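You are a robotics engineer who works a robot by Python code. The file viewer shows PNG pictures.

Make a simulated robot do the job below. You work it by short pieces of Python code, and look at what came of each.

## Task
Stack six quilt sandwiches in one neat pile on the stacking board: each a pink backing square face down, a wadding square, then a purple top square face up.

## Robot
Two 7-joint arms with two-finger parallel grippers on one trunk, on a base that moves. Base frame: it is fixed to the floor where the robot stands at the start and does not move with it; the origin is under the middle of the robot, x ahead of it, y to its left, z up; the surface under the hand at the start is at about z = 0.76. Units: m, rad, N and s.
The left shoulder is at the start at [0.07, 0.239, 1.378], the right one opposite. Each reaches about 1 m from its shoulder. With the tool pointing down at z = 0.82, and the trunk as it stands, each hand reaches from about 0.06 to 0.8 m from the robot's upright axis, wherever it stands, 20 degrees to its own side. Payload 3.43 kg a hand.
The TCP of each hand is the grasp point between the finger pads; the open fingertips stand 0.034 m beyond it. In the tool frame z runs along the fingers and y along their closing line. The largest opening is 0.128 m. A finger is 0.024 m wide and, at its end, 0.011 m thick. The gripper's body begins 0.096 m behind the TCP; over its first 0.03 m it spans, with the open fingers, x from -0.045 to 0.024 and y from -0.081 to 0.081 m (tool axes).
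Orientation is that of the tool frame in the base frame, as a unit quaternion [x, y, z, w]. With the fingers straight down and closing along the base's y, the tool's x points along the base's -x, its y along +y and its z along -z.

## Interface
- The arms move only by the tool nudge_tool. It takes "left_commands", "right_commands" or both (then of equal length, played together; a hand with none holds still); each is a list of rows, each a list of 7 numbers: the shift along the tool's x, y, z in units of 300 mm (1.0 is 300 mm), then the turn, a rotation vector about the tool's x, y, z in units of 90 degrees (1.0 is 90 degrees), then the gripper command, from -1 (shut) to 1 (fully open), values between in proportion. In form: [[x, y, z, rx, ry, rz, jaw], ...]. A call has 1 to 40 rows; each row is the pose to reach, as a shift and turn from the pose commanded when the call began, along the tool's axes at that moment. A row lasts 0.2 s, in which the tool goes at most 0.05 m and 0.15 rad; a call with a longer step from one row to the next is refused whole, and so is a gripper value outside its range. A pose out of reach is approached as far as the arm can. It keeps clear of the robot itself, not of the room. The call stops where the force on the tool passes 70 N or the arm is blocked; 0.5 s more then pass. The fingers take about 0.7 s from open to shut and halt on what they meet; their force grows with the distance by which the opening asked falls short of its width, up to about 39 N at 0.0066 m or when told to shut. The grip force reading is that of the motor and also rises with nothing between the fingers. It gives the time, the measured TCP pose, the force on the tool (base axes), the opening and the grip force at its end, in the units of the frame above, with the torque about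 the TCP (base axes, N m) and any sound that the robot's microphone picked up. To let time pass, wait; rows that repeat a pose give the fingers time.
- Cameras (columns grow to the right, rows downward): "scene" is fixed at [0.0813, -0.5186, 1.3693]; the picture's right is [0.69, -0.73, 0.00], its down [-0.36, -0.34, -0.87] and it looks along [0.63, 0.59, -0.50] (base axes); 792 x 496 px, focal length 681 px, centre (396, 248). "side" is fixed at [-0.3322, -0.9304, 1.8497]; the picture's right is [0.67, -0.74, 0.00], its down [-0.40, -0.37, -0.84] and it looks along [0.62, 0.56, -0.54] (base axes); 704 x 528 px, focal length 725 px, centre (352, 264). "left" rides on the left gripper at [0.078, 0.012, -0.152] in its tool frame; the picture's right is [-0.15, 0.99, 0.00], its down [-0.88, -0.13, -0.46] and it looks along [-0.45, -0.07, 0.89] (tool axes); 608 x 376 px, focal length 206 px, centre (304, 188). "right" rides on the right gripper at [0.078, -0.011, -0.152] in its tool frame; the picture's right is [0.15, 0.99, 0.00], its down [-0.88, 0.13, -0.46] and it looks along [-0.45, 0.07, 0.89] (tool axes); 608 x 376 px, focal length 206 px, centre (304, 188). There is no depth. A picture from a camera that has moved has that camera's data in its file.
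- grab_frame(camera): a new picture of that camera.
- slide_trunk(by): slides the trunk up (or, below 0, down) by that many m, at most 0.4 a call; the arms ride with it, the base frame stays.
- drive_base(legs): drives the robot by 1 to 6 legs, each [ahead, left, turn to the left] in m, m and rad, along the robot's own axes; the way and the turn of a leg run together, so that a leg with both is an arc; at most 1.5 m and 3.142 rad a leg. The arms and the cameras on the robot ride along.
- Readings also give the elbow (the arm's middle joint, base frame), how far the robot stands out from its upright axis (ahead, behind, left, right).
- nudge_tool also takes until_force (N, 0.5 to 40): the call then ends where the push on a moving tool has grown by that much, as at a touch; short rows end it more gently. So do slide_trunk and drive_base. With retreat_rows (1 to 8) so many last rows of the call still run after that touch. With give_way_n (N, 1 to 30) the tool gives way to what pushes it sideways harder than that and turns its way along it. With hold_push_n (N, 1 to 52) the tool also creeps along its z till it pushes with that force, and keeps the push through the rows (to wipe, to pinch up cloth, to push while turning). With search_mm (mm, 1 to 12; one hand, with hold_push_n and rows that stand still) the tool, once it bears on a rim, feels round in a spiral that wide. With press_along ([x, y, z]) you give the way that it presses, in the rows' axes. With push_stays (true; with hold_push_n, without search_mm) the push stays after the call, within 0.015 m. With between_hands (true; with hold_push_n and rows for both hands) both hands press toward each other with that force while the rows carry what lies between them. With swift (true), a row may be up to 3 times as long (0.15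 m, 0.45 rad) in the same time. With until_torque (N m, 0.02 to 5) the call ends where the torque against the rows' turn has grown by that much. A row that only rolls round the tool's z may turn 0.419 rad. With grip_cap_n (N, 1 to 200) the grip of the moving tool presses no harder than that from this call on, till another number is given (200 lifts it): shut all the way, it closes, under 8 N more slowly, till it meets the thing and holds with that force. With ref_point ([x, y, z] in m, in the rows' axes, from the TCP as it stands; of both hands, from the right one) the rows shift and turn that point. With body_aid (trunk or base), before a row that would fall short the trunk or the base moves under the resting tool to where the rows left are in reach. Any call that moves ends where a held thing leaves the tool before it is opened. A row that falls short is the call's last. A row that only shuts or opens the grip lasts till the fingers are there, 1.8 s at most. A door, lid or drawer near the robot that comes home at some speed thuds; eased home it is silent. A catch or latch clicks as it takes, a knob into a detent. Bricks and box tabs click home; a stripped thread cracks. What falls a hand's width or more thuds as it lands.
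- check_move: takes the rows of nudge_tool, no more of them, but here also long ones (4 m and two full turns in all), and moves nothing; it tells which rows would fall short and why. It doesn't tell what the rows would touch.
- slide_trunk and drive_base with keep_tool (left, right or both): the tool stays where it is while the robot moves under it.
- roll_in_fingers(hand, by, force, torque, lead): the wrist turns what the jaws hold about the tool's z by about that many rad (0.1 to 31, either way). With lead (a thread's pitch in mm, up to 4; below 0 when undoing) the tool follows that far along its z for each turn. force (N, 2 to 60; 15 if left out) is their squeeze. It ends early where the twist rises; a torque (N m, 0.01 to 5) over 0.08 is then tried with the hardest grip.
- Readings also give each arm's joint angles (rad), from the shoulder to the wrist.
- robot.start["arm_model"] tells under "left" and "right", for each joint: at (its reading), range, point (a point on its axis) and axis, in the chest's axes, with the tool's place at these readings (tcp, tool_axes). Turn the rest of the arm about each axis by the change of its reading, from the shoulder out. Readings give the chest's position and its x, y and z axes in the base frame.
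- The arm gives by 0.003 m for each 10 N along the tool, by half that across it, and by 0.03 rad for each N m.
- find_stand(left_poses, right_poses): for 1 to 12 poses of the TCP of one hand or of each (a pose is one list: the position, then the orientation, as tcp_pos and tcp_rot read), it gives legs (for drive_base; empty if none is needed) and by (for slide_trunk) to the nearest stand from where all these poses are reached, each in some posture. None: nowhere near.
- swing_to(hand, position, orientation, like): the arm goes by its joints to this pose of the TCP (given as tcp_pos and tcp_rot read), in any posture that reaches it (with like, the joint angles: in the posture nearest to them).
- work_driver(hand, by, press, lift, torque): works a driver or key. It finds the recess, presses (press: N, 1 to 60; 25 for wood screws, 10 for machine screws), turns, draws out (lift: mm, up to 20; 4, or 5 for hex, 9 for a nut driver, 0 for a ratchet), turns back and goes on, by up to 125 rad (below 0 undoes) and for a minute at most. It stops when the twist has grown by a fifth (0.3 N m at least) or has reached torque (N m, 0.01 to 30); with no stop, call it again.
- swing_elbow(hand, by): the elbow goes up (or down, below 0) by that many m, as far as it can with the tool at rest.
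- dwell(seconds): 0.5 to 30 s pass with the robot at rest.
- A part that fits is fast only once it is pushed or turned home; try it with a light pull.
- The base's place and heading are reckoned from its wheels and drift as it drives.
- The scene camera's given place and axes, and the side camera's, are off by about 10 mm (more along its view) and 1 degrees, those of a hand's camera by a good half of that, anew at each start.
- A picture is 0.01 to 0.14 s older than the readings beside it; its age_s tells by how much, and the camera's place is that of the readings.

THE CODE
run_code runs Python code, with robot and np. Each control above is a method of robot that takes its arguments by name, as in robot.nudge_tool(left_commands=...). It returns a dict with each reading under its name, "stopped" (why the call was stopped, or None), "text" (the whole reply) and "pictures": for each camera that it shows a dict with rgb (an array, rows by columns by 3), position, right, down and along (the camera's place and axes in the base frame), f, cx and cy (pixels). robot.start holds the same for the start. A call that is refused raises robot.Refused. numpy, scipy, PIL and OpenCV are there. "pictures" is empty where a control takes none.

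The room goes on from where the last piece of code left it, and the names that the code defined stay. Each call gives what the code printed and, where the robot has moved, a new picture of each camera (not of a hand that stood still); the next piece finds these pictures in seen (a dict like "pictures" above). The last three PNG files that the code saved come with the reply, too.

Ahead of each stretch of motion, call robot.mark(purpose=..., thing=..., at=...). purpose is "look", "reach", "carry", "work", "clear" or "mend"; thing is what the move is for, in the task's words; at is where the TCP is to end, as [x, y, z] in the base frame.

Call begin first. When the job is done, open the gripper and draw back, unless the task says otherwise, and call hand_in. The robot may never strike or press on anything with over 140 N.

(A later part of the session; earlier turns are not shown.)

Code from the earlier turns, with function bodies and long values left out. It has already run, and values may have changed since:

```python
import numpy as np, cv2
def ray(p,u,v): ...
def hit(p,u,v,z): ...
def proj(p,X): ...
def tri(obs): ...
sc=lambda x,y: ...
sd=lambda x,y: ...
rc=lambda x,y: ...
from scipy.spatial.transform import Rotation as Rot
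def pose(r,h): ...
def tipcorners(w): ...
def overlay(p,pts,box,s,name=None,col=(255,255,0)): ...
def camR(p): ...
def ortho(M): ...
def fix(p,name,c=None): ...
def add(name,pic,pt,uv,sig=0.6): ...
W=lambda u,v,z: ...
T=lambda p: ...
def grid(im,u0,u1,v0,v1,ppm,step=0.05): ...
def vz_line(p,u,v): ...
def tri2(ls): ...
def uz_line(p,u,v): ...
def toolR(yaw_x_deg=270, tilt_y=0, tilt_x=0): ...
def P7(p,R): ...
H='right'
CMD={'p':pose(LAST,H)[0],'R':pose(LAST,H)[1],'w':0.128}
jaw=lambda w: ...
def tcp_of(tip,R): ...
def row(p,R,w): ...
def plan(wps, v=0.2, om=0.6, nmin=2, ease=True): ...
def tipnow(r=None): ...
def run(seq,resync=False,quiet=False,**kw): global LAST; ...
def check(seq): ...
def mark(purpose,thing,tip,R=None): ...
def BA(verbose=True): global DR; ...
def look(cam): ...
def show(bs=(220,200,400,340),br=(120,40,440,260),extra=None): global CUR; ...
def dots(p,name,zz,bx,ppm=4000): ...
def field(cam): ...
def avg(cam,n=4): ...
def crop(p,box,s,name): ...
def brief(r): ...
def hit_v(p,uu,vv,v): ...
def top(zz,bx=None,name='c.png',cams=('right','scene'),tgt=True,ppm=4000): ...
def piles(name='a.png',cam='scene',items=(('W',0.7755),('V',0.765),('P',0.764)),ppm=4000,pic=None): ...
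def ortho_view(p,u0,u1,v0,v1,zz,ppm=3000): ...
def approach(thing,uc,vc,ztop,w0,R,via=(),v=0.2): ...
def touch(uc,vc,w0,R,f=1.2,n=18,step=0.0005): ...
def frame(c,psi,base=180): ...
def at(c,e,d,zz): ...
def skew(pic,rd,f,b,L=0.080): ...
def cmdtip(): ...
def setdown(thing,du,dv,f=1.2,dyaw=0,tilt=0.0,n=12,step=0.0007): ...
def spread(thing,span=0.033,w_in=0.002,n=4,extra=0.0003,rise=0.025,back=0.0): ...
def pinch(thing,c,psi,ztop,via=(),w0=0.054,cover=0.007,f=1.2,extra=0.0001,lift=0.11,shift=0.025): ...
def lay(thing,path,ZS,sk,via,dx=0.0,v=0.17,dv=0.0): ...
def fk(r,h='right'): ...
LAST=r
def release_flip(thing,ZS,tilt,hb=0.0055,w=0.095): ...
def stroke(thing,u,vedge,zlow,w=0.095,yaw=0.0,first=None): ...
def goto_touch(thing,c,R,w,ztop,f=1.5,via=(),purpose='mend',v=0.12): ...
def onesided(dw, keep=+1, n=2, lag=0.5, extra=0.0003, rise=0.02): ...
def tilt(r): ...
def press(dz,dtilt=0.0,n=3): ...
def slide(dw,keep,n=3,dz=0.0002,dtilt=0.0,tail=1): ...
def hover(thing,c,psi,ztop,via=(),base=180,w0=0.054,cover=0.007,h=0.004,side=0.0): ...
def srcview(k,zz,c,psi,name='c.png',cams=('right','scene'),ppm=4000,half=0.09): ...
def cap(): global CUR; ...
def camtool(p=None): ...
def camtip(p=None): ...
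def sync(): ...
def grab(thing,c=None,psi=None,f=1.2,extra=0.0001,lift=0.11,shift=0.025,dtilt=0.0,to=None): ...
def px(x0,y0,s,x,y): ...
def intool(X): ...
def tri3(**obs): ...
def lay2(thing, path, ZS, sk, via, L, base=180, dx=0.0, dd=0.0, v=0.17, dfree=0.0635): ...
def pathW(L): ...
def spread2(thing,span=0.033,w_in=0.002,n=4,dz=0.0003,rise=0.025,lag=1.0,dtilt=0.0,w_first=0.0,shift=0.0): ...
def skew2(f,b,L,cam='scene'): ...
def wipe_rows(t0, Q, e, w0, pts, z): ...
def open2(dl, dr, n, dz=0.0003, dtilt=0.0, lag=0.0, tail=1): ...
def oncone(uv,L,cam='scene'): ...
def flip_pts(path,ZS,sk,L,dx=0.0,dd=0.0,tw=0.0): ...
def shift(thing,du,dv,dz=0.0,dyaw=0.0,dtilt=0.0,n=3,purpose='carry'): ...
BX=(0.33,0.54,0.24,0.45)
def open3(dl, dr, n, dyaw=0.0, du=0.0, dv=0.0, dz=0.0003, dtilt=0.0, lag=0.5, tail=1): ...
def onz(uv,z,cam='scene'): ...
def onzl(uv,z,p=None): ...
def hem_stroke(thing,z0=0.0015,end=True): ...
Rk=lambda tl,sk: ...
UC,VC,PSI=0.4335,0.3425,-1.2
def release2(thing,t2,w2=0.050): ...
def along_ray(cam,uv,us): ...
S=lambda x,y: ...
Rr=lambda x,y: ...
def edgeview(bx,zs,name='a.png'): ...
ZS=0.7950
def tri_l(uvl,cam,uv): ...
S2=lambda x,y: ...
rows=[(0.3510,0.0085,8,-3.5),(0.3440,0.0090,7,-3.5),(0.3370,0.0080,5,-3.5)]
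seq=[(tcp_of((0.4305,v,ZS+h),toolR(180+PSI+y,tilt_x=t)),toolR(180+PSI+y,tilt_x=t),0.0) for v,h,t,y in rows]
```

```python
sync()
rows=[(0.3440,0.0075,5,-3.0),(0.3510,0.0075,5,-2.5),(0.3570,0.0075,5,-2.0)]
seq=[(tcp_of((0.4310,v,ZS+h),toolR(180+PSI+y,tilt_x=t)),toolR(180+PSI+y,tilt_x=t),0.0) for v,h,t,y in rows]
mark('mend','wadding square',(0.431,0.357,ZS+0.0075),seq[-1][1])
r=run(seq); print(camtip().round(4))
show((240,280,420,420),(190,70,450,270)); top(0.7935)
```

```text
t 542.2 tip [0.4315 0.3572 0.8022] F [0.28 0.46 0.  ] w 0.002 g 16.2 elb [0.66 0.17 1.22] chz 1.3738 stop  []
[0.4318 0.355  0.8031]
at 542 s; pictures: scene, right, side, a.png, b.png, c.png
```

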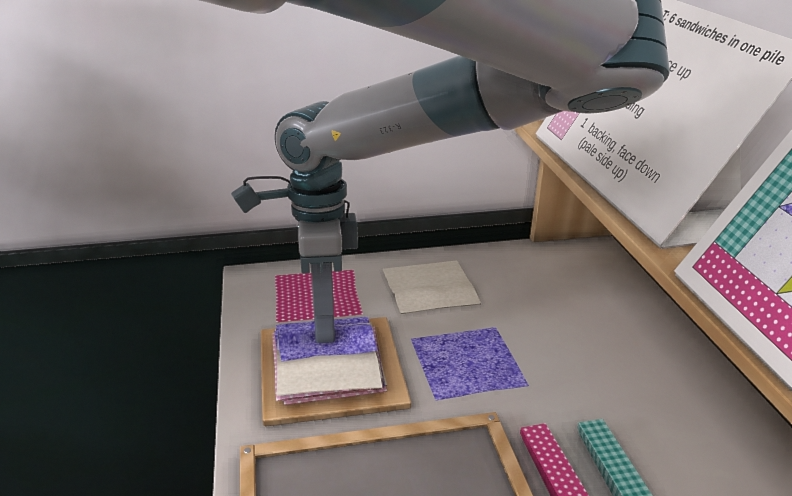

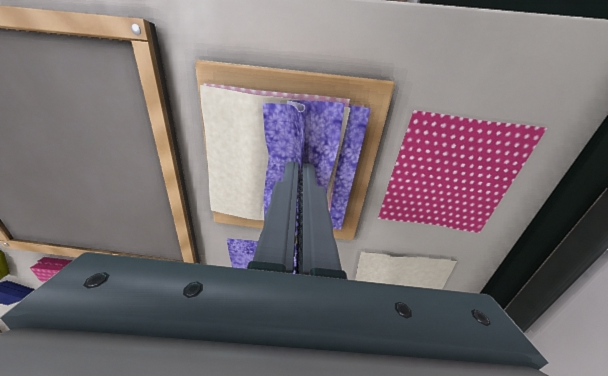

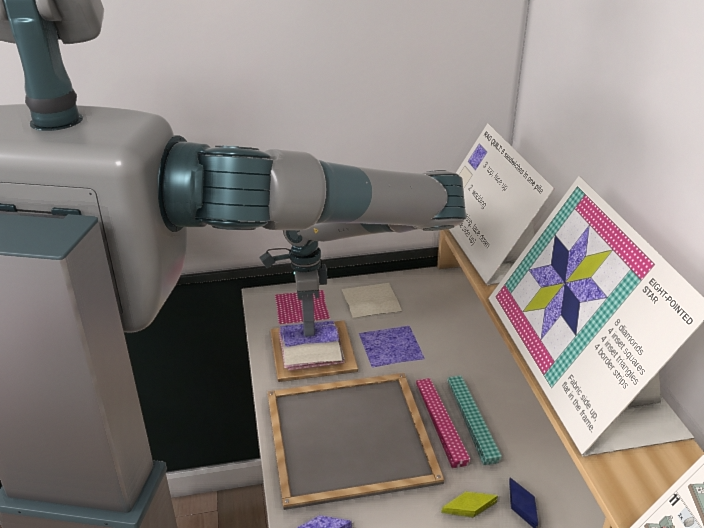

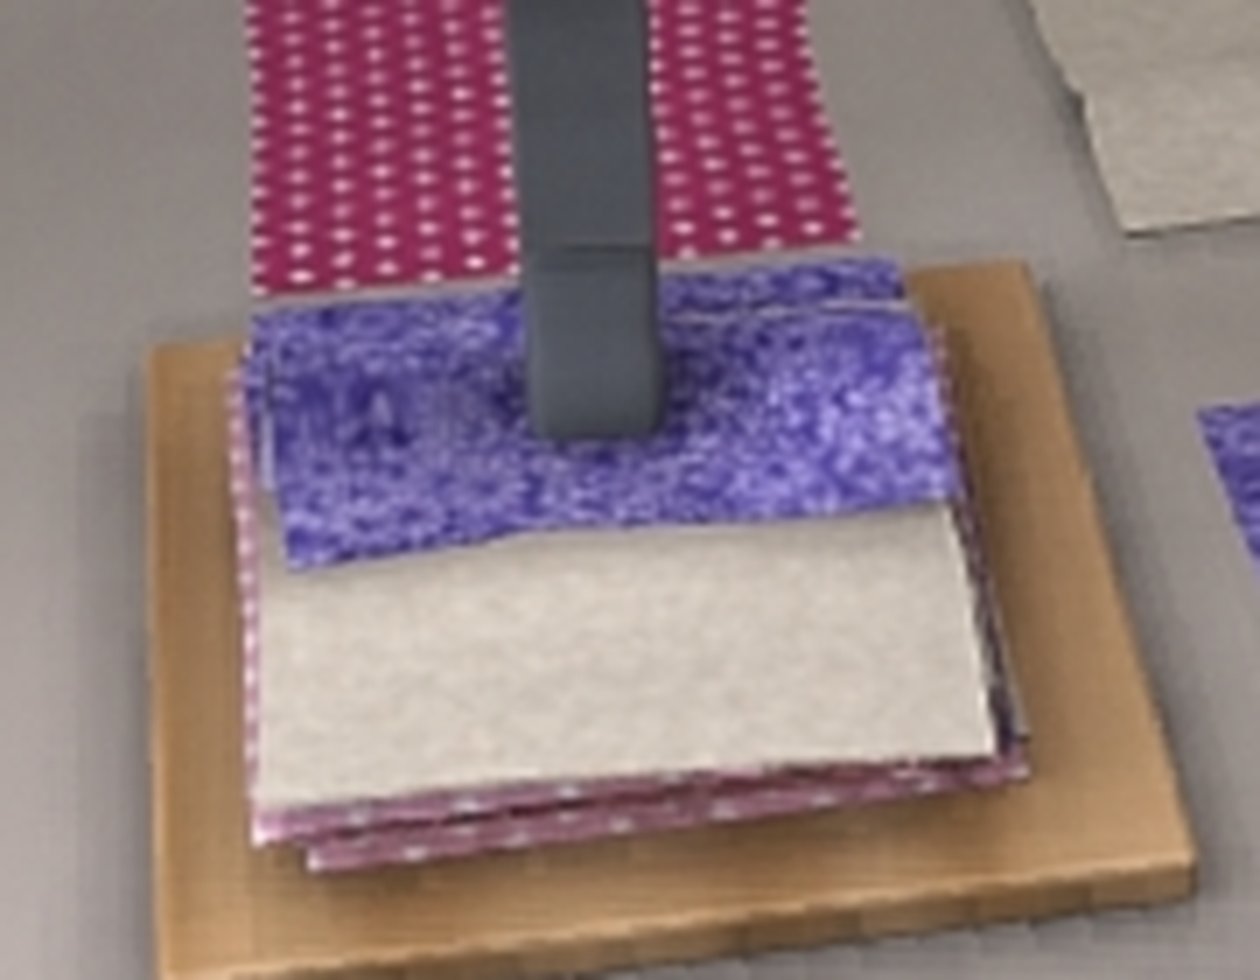

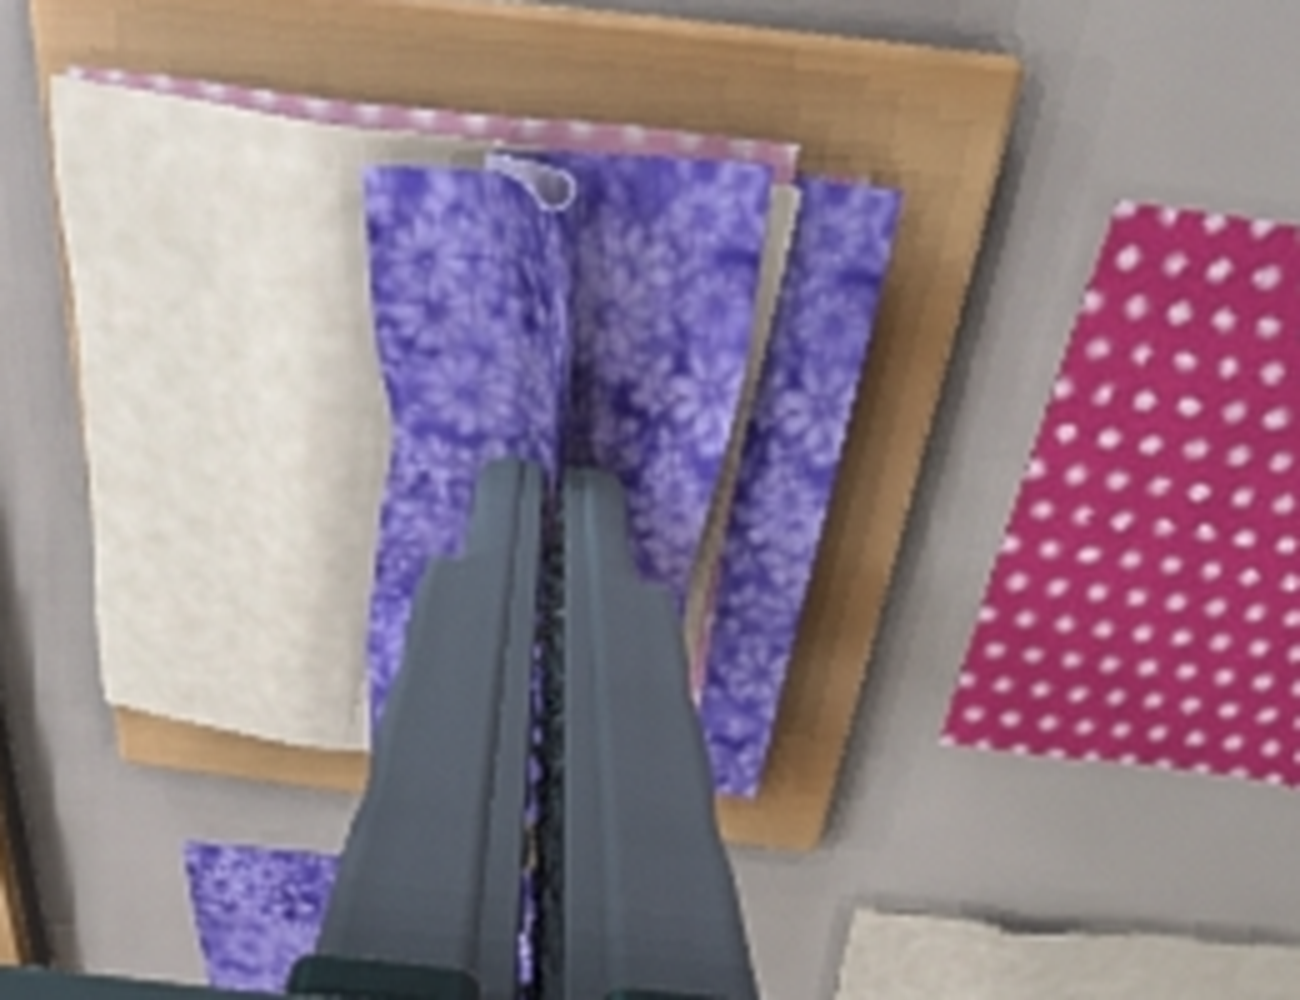

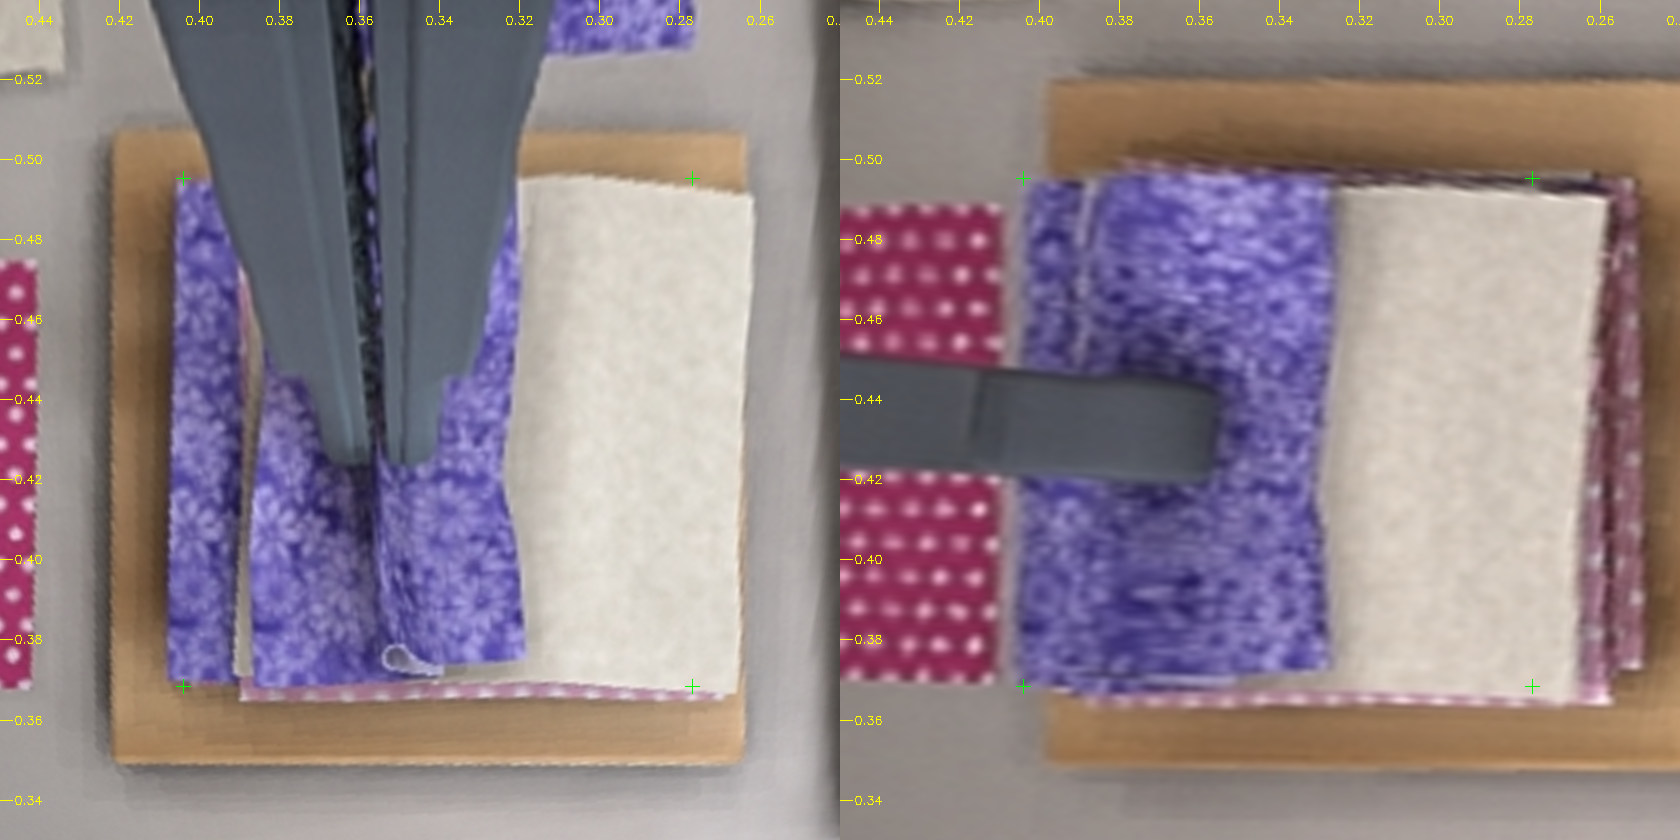

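```python
cap()
show((240,280,420,420),(190,70,450,270))
print(camtip(), cmdtip(), CMD)
```

```text
[0.43179121 0.35498201 0.80313114] [0.431  0.357  0.8025] {'p': array([0.56087142, 0.02995194, 0.83637062]), 'R': array([[-0.76604444,  0.64034161, -0.05602263],
       [ 0.64278761,  0.76312941, -0.06676517],
       [ 0.        , -0.08715574, -0.9961947 ]]), 'w': 0.0}
at 542 s; pictures: a.png, b.png
```

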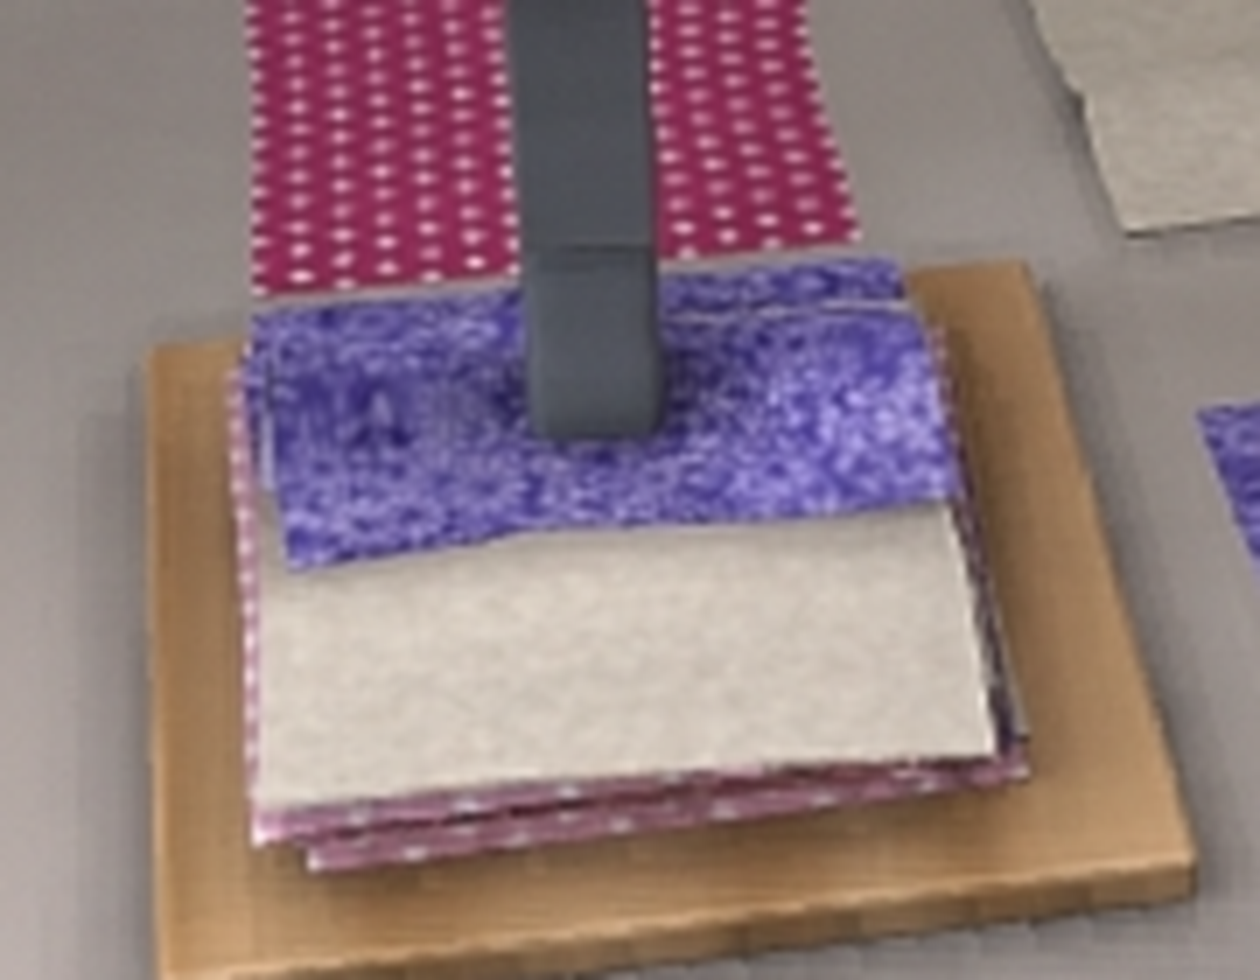

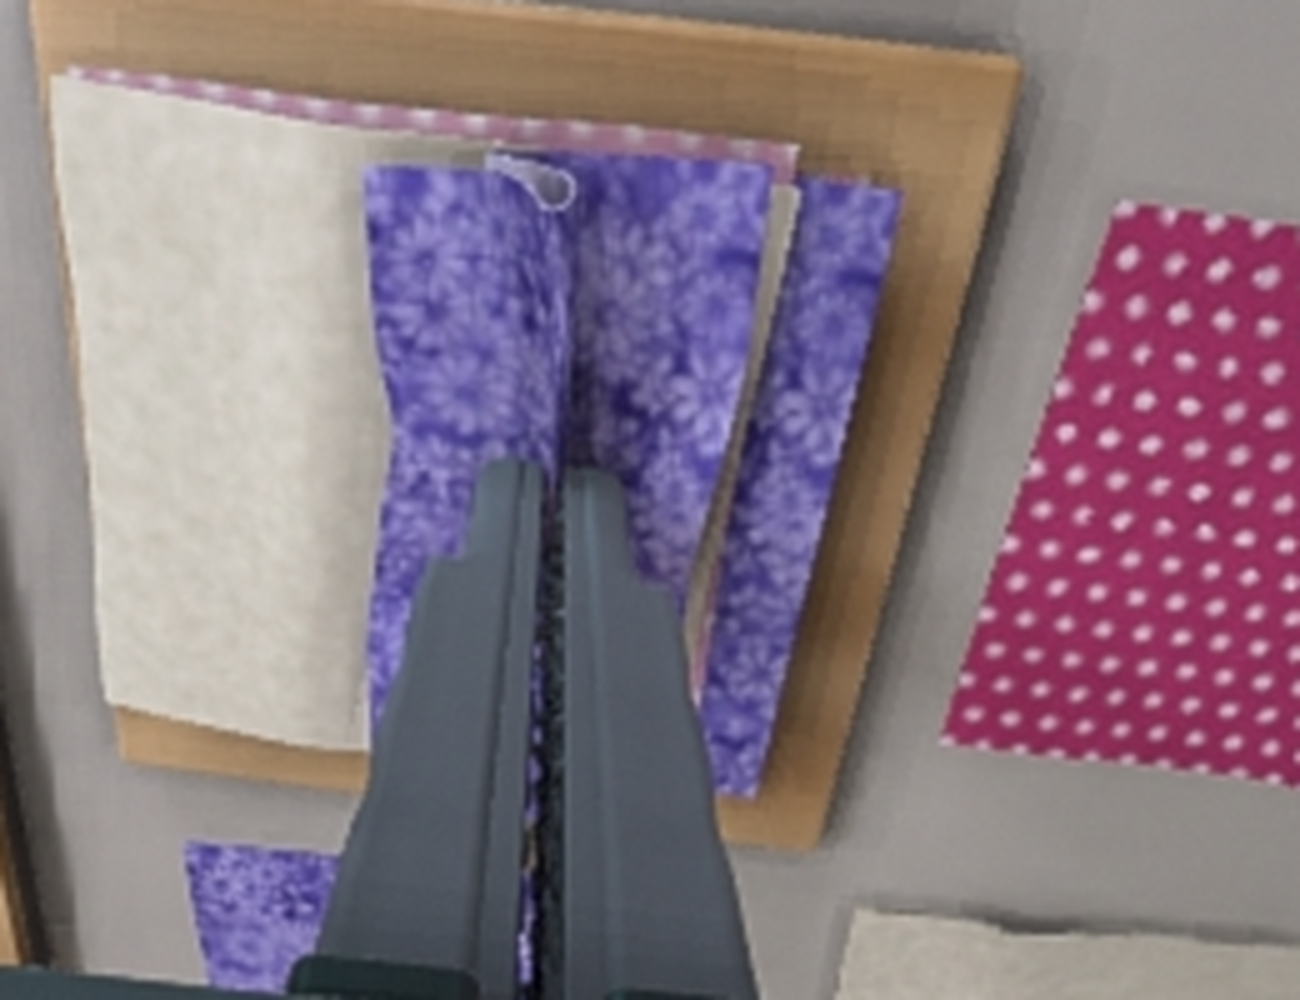

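```python
top(0.796,cams=('right','scene'),name='a.png')
CUR['left']=avg('left'); crop(CUR['left'],(0,130,90,230),9,'c.png')
print(BX); print(robot.dwell(seconds=0.5)['text'][:900] if False else LAST['text'][:1200])
```

```text
(0.33, 0.54, 0.24, 0.45)
time_s: 542.2
left_tcp_pos: [0.2508, 0.4485, 0.9764]
left_tcp_rot: [-0.292, 0.956, 0.0, -0.001]
left_force: [0.1, -0.8, 0.1]
left_torque: [-0.01, 0.01, 0.0]
left_width: 0.1283
left_gripper_force: 0.0
left_joint angles: [0.443, 0.745, -0.595, 2.227, 0.962, -1.997, 0.949]
left_elbow: [-0.0511, 0.53, 1.0883]
right_tcp_pos: [0.5613, 0.0298, 0.8361]
right_tcp_rot: [0.343, 0.939, -0.04, -0.014]
right_force: [0.5, 0.2, 0.0]
right_torque: [-0.01, 0.03, -0.04]
right_width: 0.002
right_gripper_force: 16.2
right_joint angles: [1.11, 0.773, -1.812, 1.876, -2.021, 1.211, -0.621]
right_elbow: [0.6312, -0.2585, 1.2193]
right joints allow a turn about the tool's z of: [3.84, -2.618]
trunk travel left (down, up): [-0.855, 0.085]
robot x, y, heading: [0.0427, -0.0272, 0.593]
stands out: [0.546, 0.299, 0.601, 0.594]
chest position: [0.0427, -0.027, 1.3738]
chest axes: [[0.8291, 0.5592, -0.0033], [-0.5592, 0.8291, 0.0], [0.0027, 0.0018, 1.0]]
at 542 s; pictures: a.png, c.png
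```

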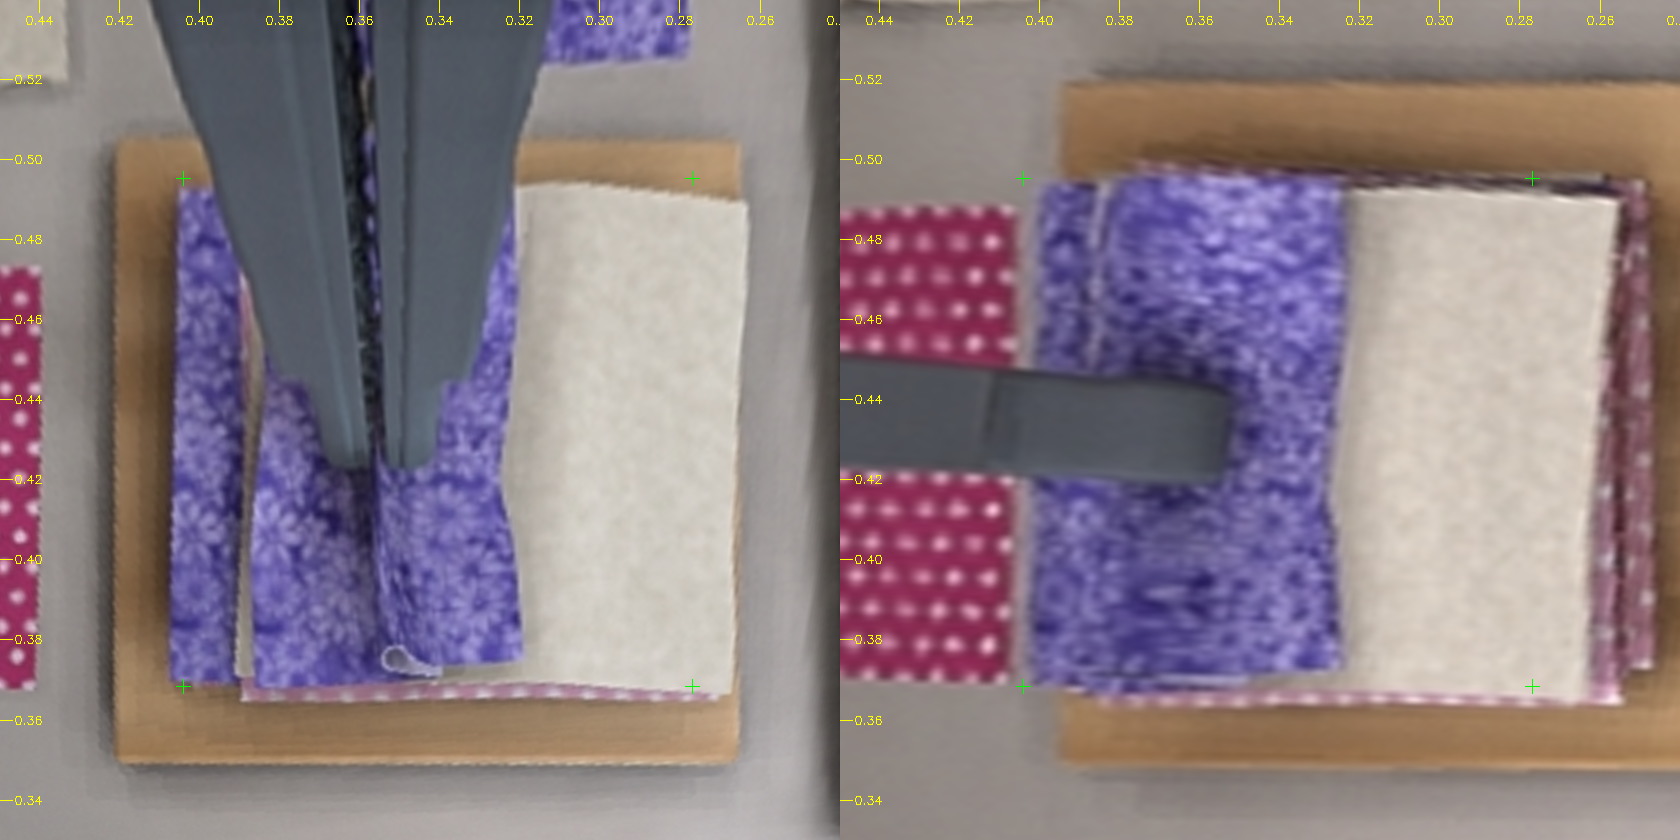

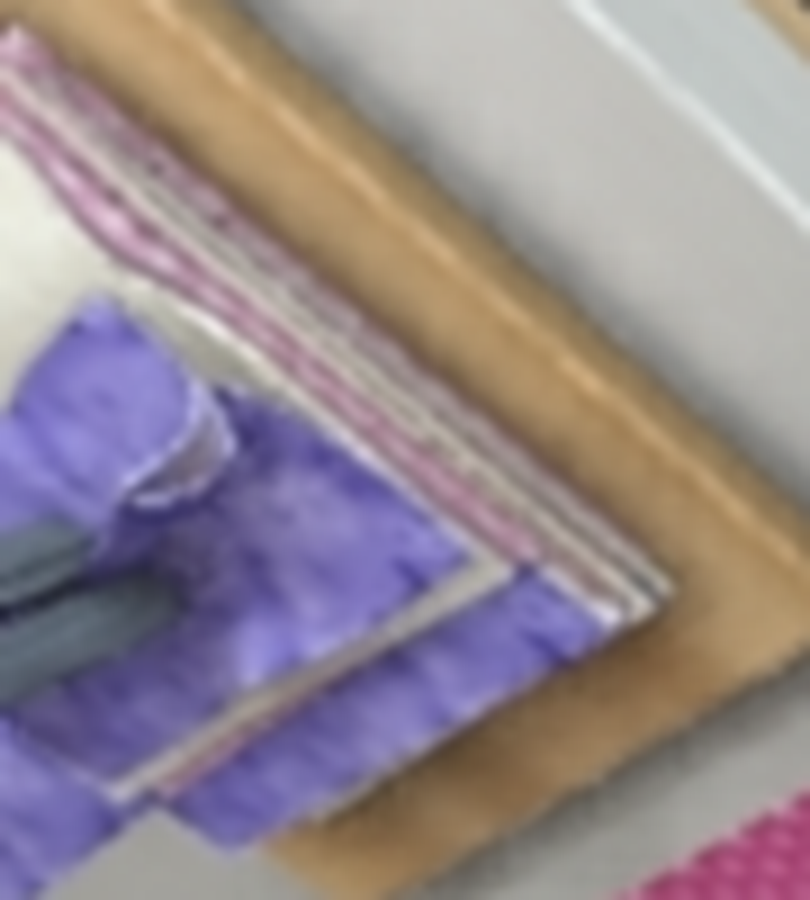

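```python
CMD['w']=0.002
seq=open2(0.015,0.019,5,dz=0.0,dtilt=-3.0)
mark('work','purple top square',cmdtip()+[0,-0.002,0],CMD['R'])
r=run(seq); print(tilt(r),camtip())
show((240,280,420,420),(190,70,450,270)); top(0.797,cams=('right',),name='c.png')
```

```text
t 543.4 tip [0.4316 0.3561 0.8013] F [-0.88 -1.16  0.2 ] w 0.0364 g 0.0 elb [0.66 0.16 1.22] chz 1.3738 stop  []
(np.float64(1.6), np.float64(-0.03)) [0.43036463 0.35524983 0.80287465]
at 543 s; pictures: scene, right, side, a.png, b.png, c.png
```

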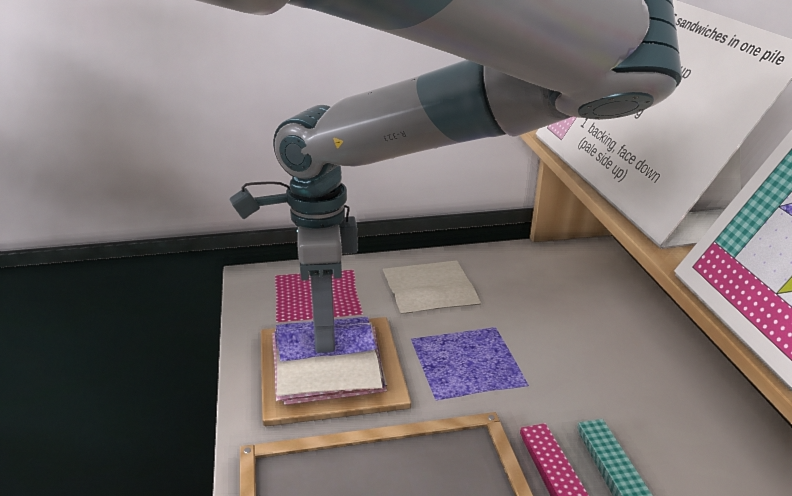

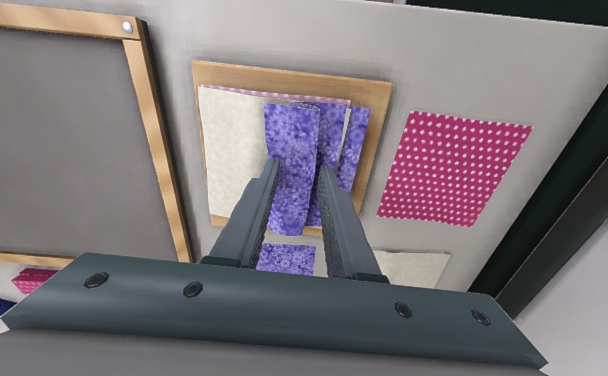

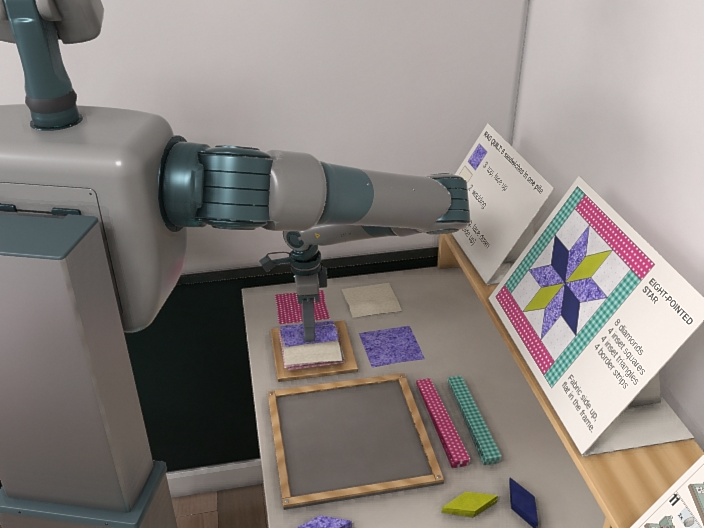

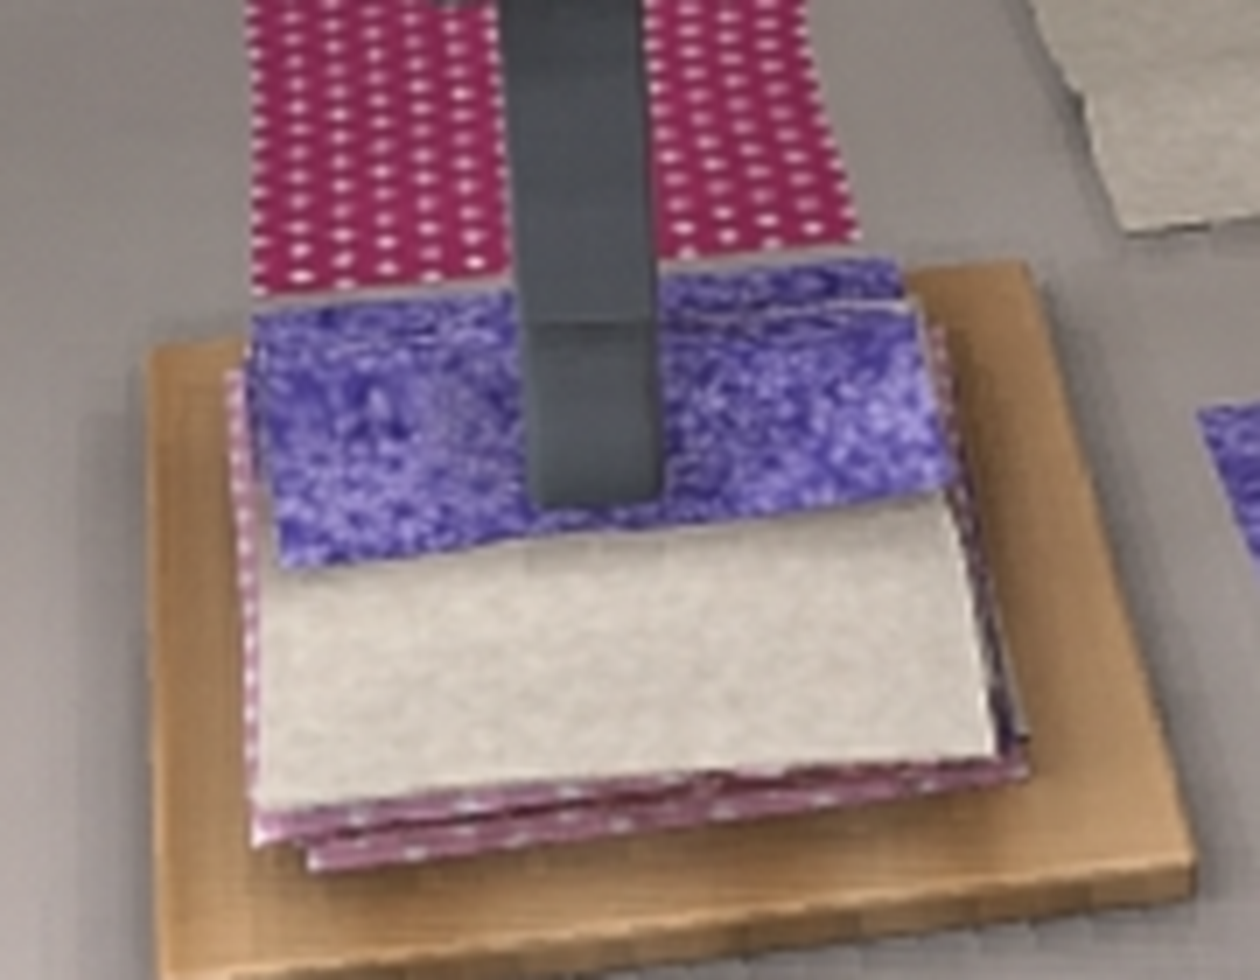

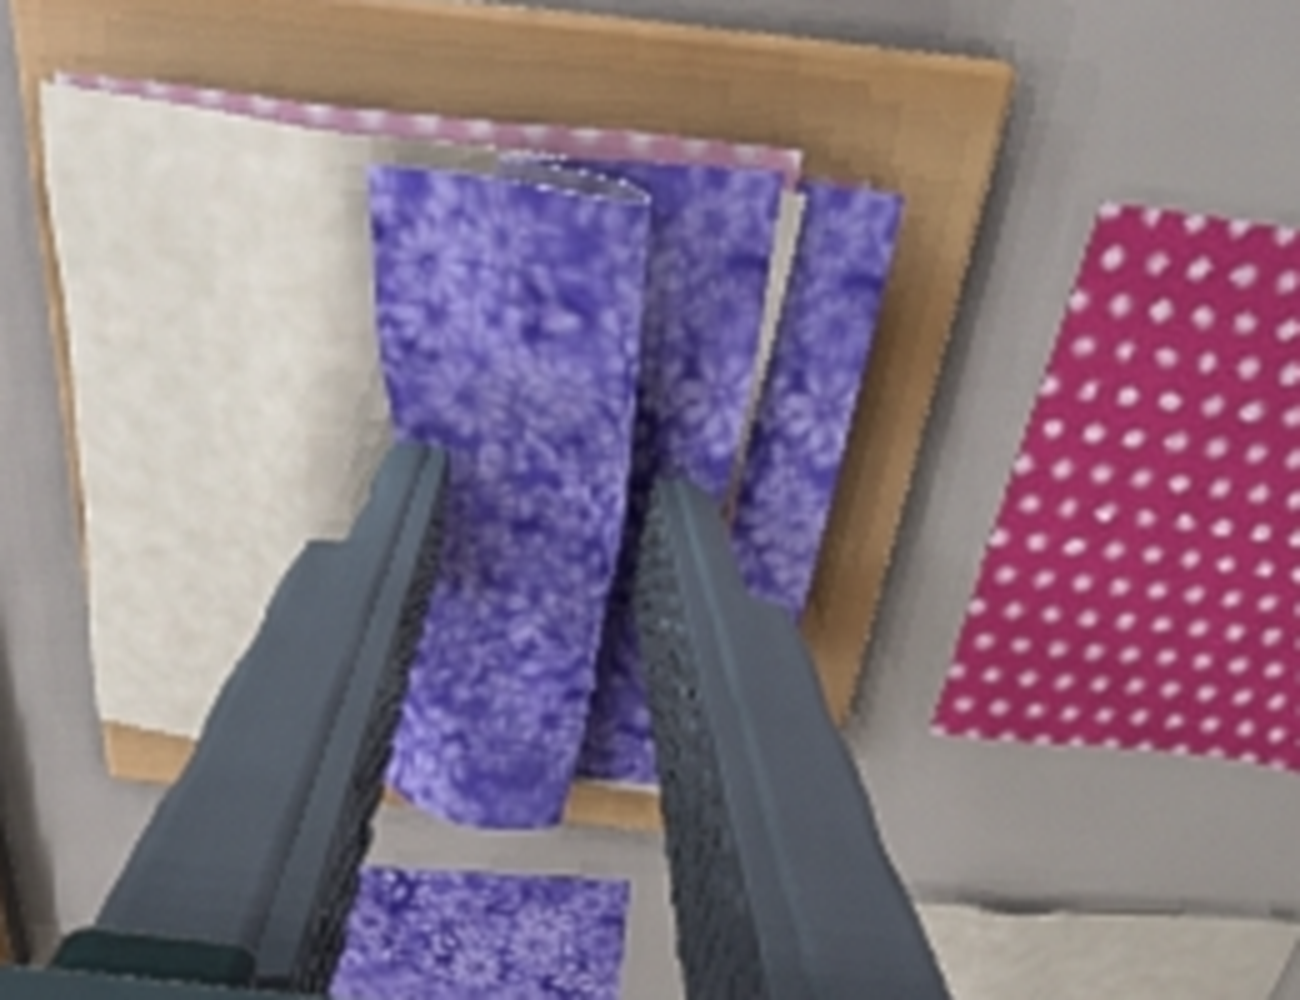

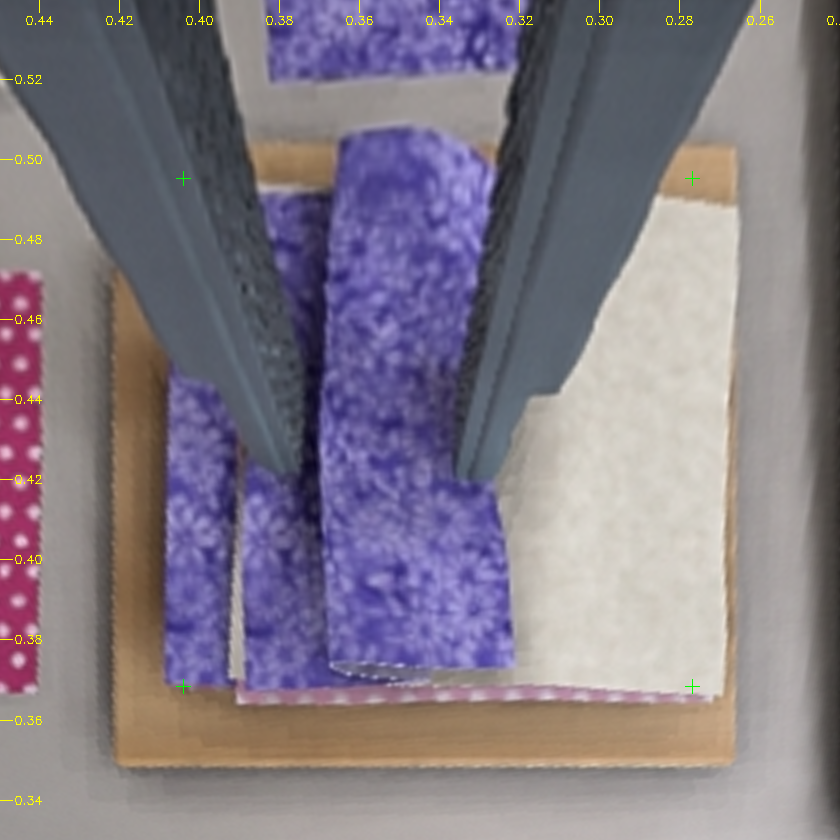

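```python
t0=cmdtip(); Q=CMD['R']; w=CMD['w']
mark('work','purple top square',[t0[0],t0[1],0.795],Q)
r=run([(tcp_of(t0+[0.001,0.0005,-0.0035],Q),Q,w)]+[(tcp_of(t0+[0.001,0.0005,-0.0035-0.0007*i],Q),Q,w) for i in range(1,8)],until_force=2.0)
Rm=pose(r,H)[1]; print(tilt(r),camtip(),cmdtip(),'tool F',(Rm.T@np.array(r['right_force'])).round(2),'tool torque',(Rm.T@np.array(r['right_torque'])).round(3))
show((240,280,420,420),(190,70,450,270))
```

```text
t 545.5 tip [0.4325 0.3554 0.7969] F [0.12 0.34 1.2 ] w 0.0364 g 0.1 elb [0.66 0.16 1.22] chz 1.3738 stop stopped in row 8 (right hand): the force on the tool changed by as muc []
(np.float64(1.6), np.float64(-0.03)) [0.43316425 0.3546636  0.79676488] [0.43248517 0.35536847 0.79691318] tool F [-0.1   0.31 -1.21] tool torque [-0.029  0.011 -0.01 ]
at 545 s; pictures: scene, right, side, a.png, b.png
```

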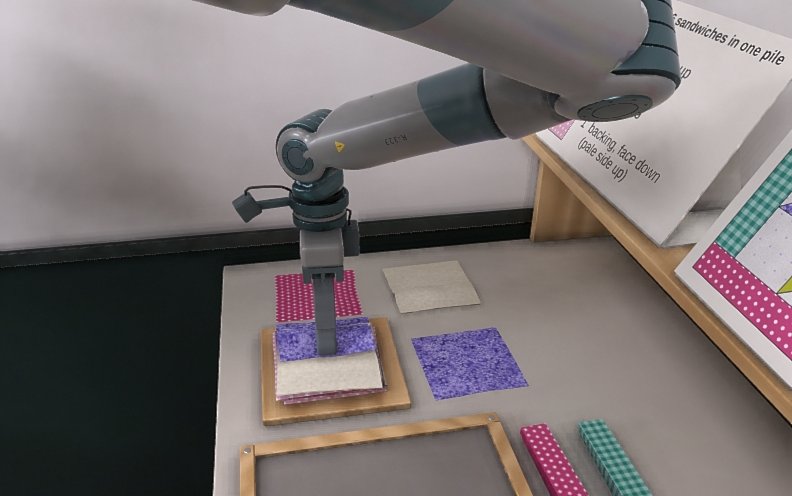

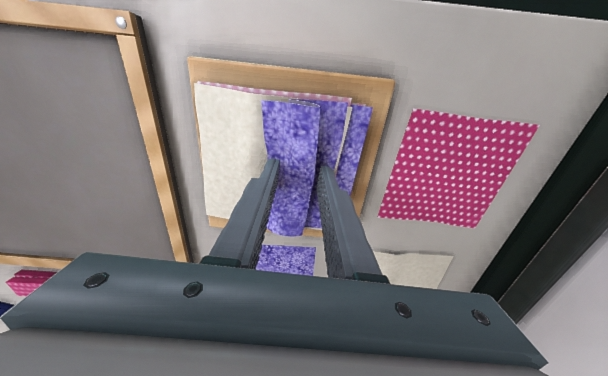

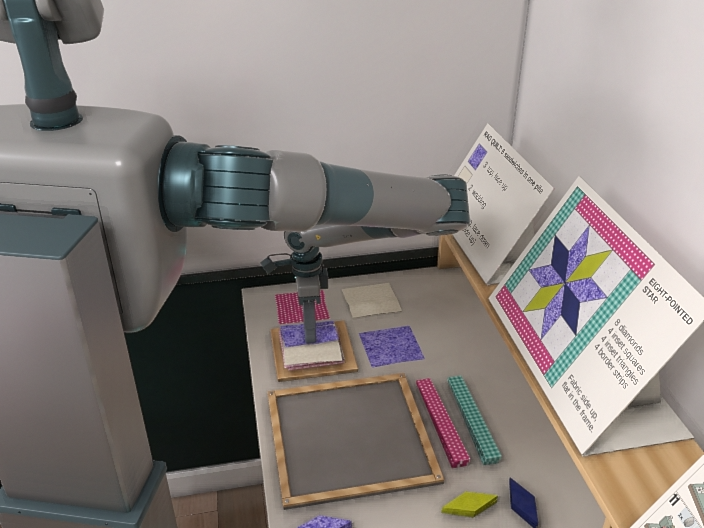

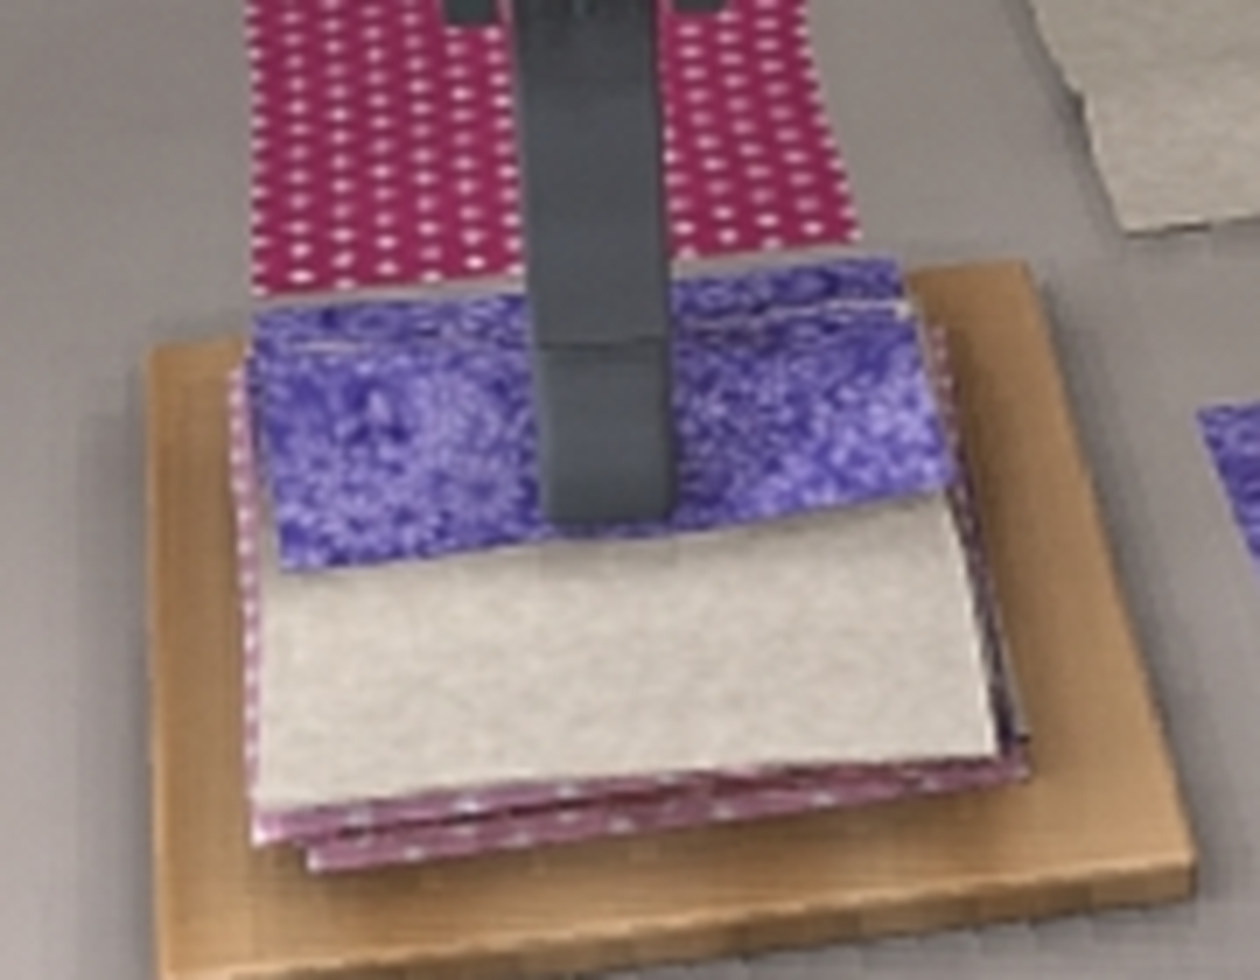

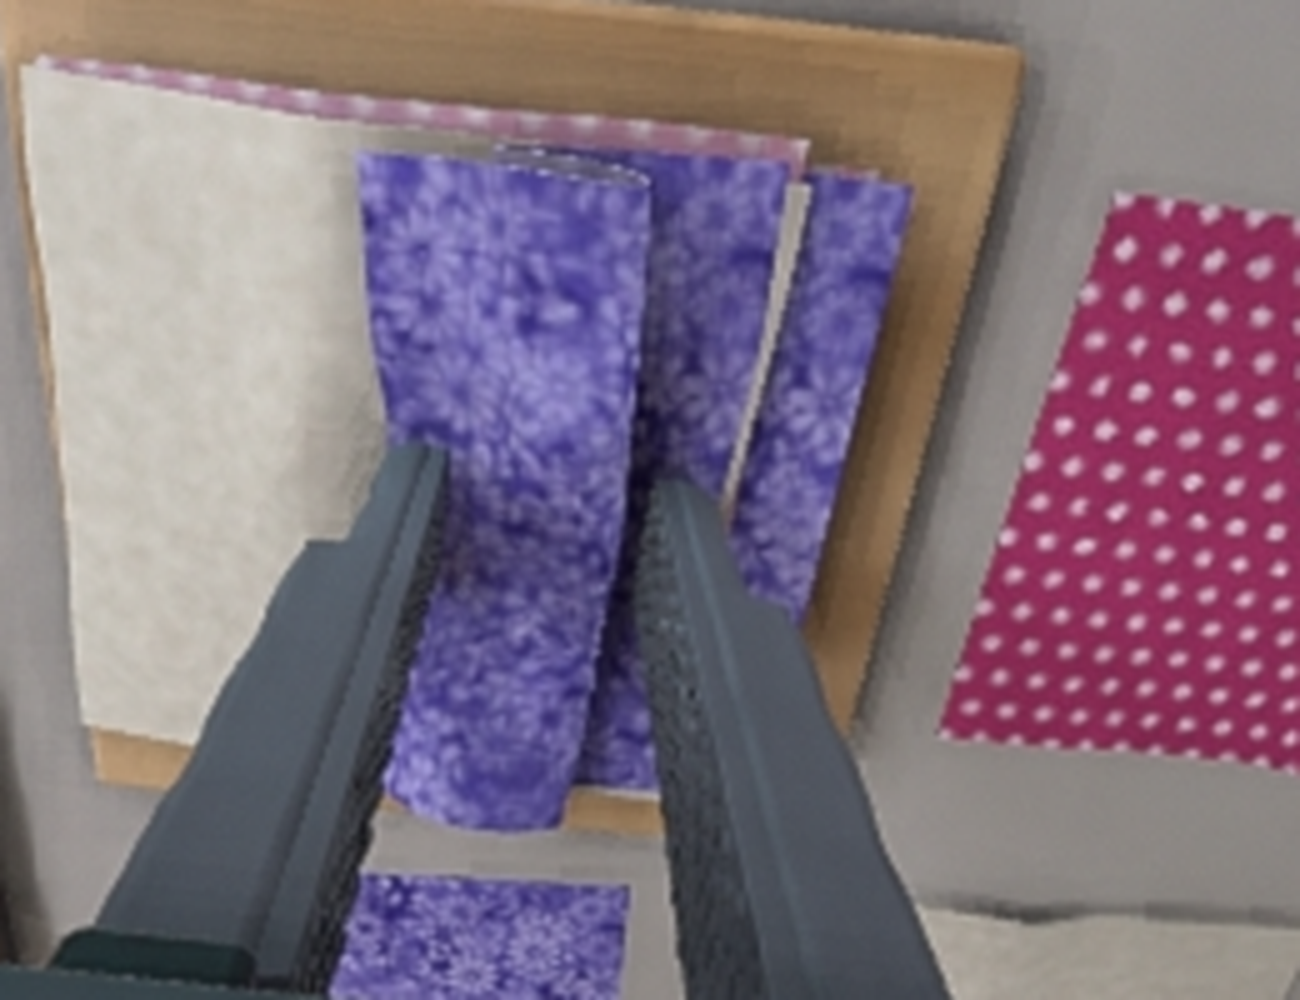

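```python
def spread(dl,dr,dzl,dzr,n,pre=1,tail=1):
    # +y finger goes out by dl and rises by dzl, -y finger out by dr and rises by dzr; heights are reached in the first rows and then kept
    t0=cmdtip(); Q0=CMD['R']; e=T(Q0[:,1])[:2]; e=e/np.linalg.norm(e); w0=CMD['w']; s0=w0+0.011
    a0=np.arcsin(-Q0[2,1]); zl=t0[2]-s0/2*np.sin(a0)+dzl; zr=t0[2]+s0/2*np.sin(a0)+dzr; seq=[]
    for k in [0]*pre+list(range(1,n+1))+[n]*tail:
        a=k/n; w=w0+(dl+dr)*a; an=np.arcsin((zr-zl)/(w+0.011))
        Q=Q0@Rot.from_euler('x',an-a0).as_matrix()
        seq.append((tcp_of(at(t0,e,(dl-dr)/2*a,(zl+zr)/2),Q),Q,w))
    return seq
def fing(r=None):
    r=r or LAST; p,Rm=pose(r,H); t=camtip(); s=r['right_width']+0.011; y=T(Rm[:,1])
    F=Rm.T@np.array(r['right_force']); M=Rm.T@np.array(r['right_torque'])
    print('+y',(t+y*s/2).round(4),'-y',(t-y*s/2).round(4),'tilt',tilt(r),'F',F.round(2),'M',M.round(3))
mark('work','purple top square',cmdtip()+[0,-0.0125,-0.001],CMD['R'])
r=run(spread(0,0.025,-0.0012,-0.0012,9,tail=2)); fing()
show((240,280,420,420),(170,70,450,270))
```

```text
t 547.9 tip [0.4319 0.3439 0.7959] F [0.7 0.4 1.1] w 0.0609 g 0.5 elb [0.66 0.15 1.22] chz 1.3738 stop  []
+y [0.4332 0.3781 0.7963] -y [0.4292 0.3064 0.7978] tilt (np.float64(1.23), np.float64(-0.04)) F [-0.68  0.41 -1.11] M [-0.028 -0.002  0.02 ]
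at 548 s; pictures: scene, right, side, a.png, b.png
```

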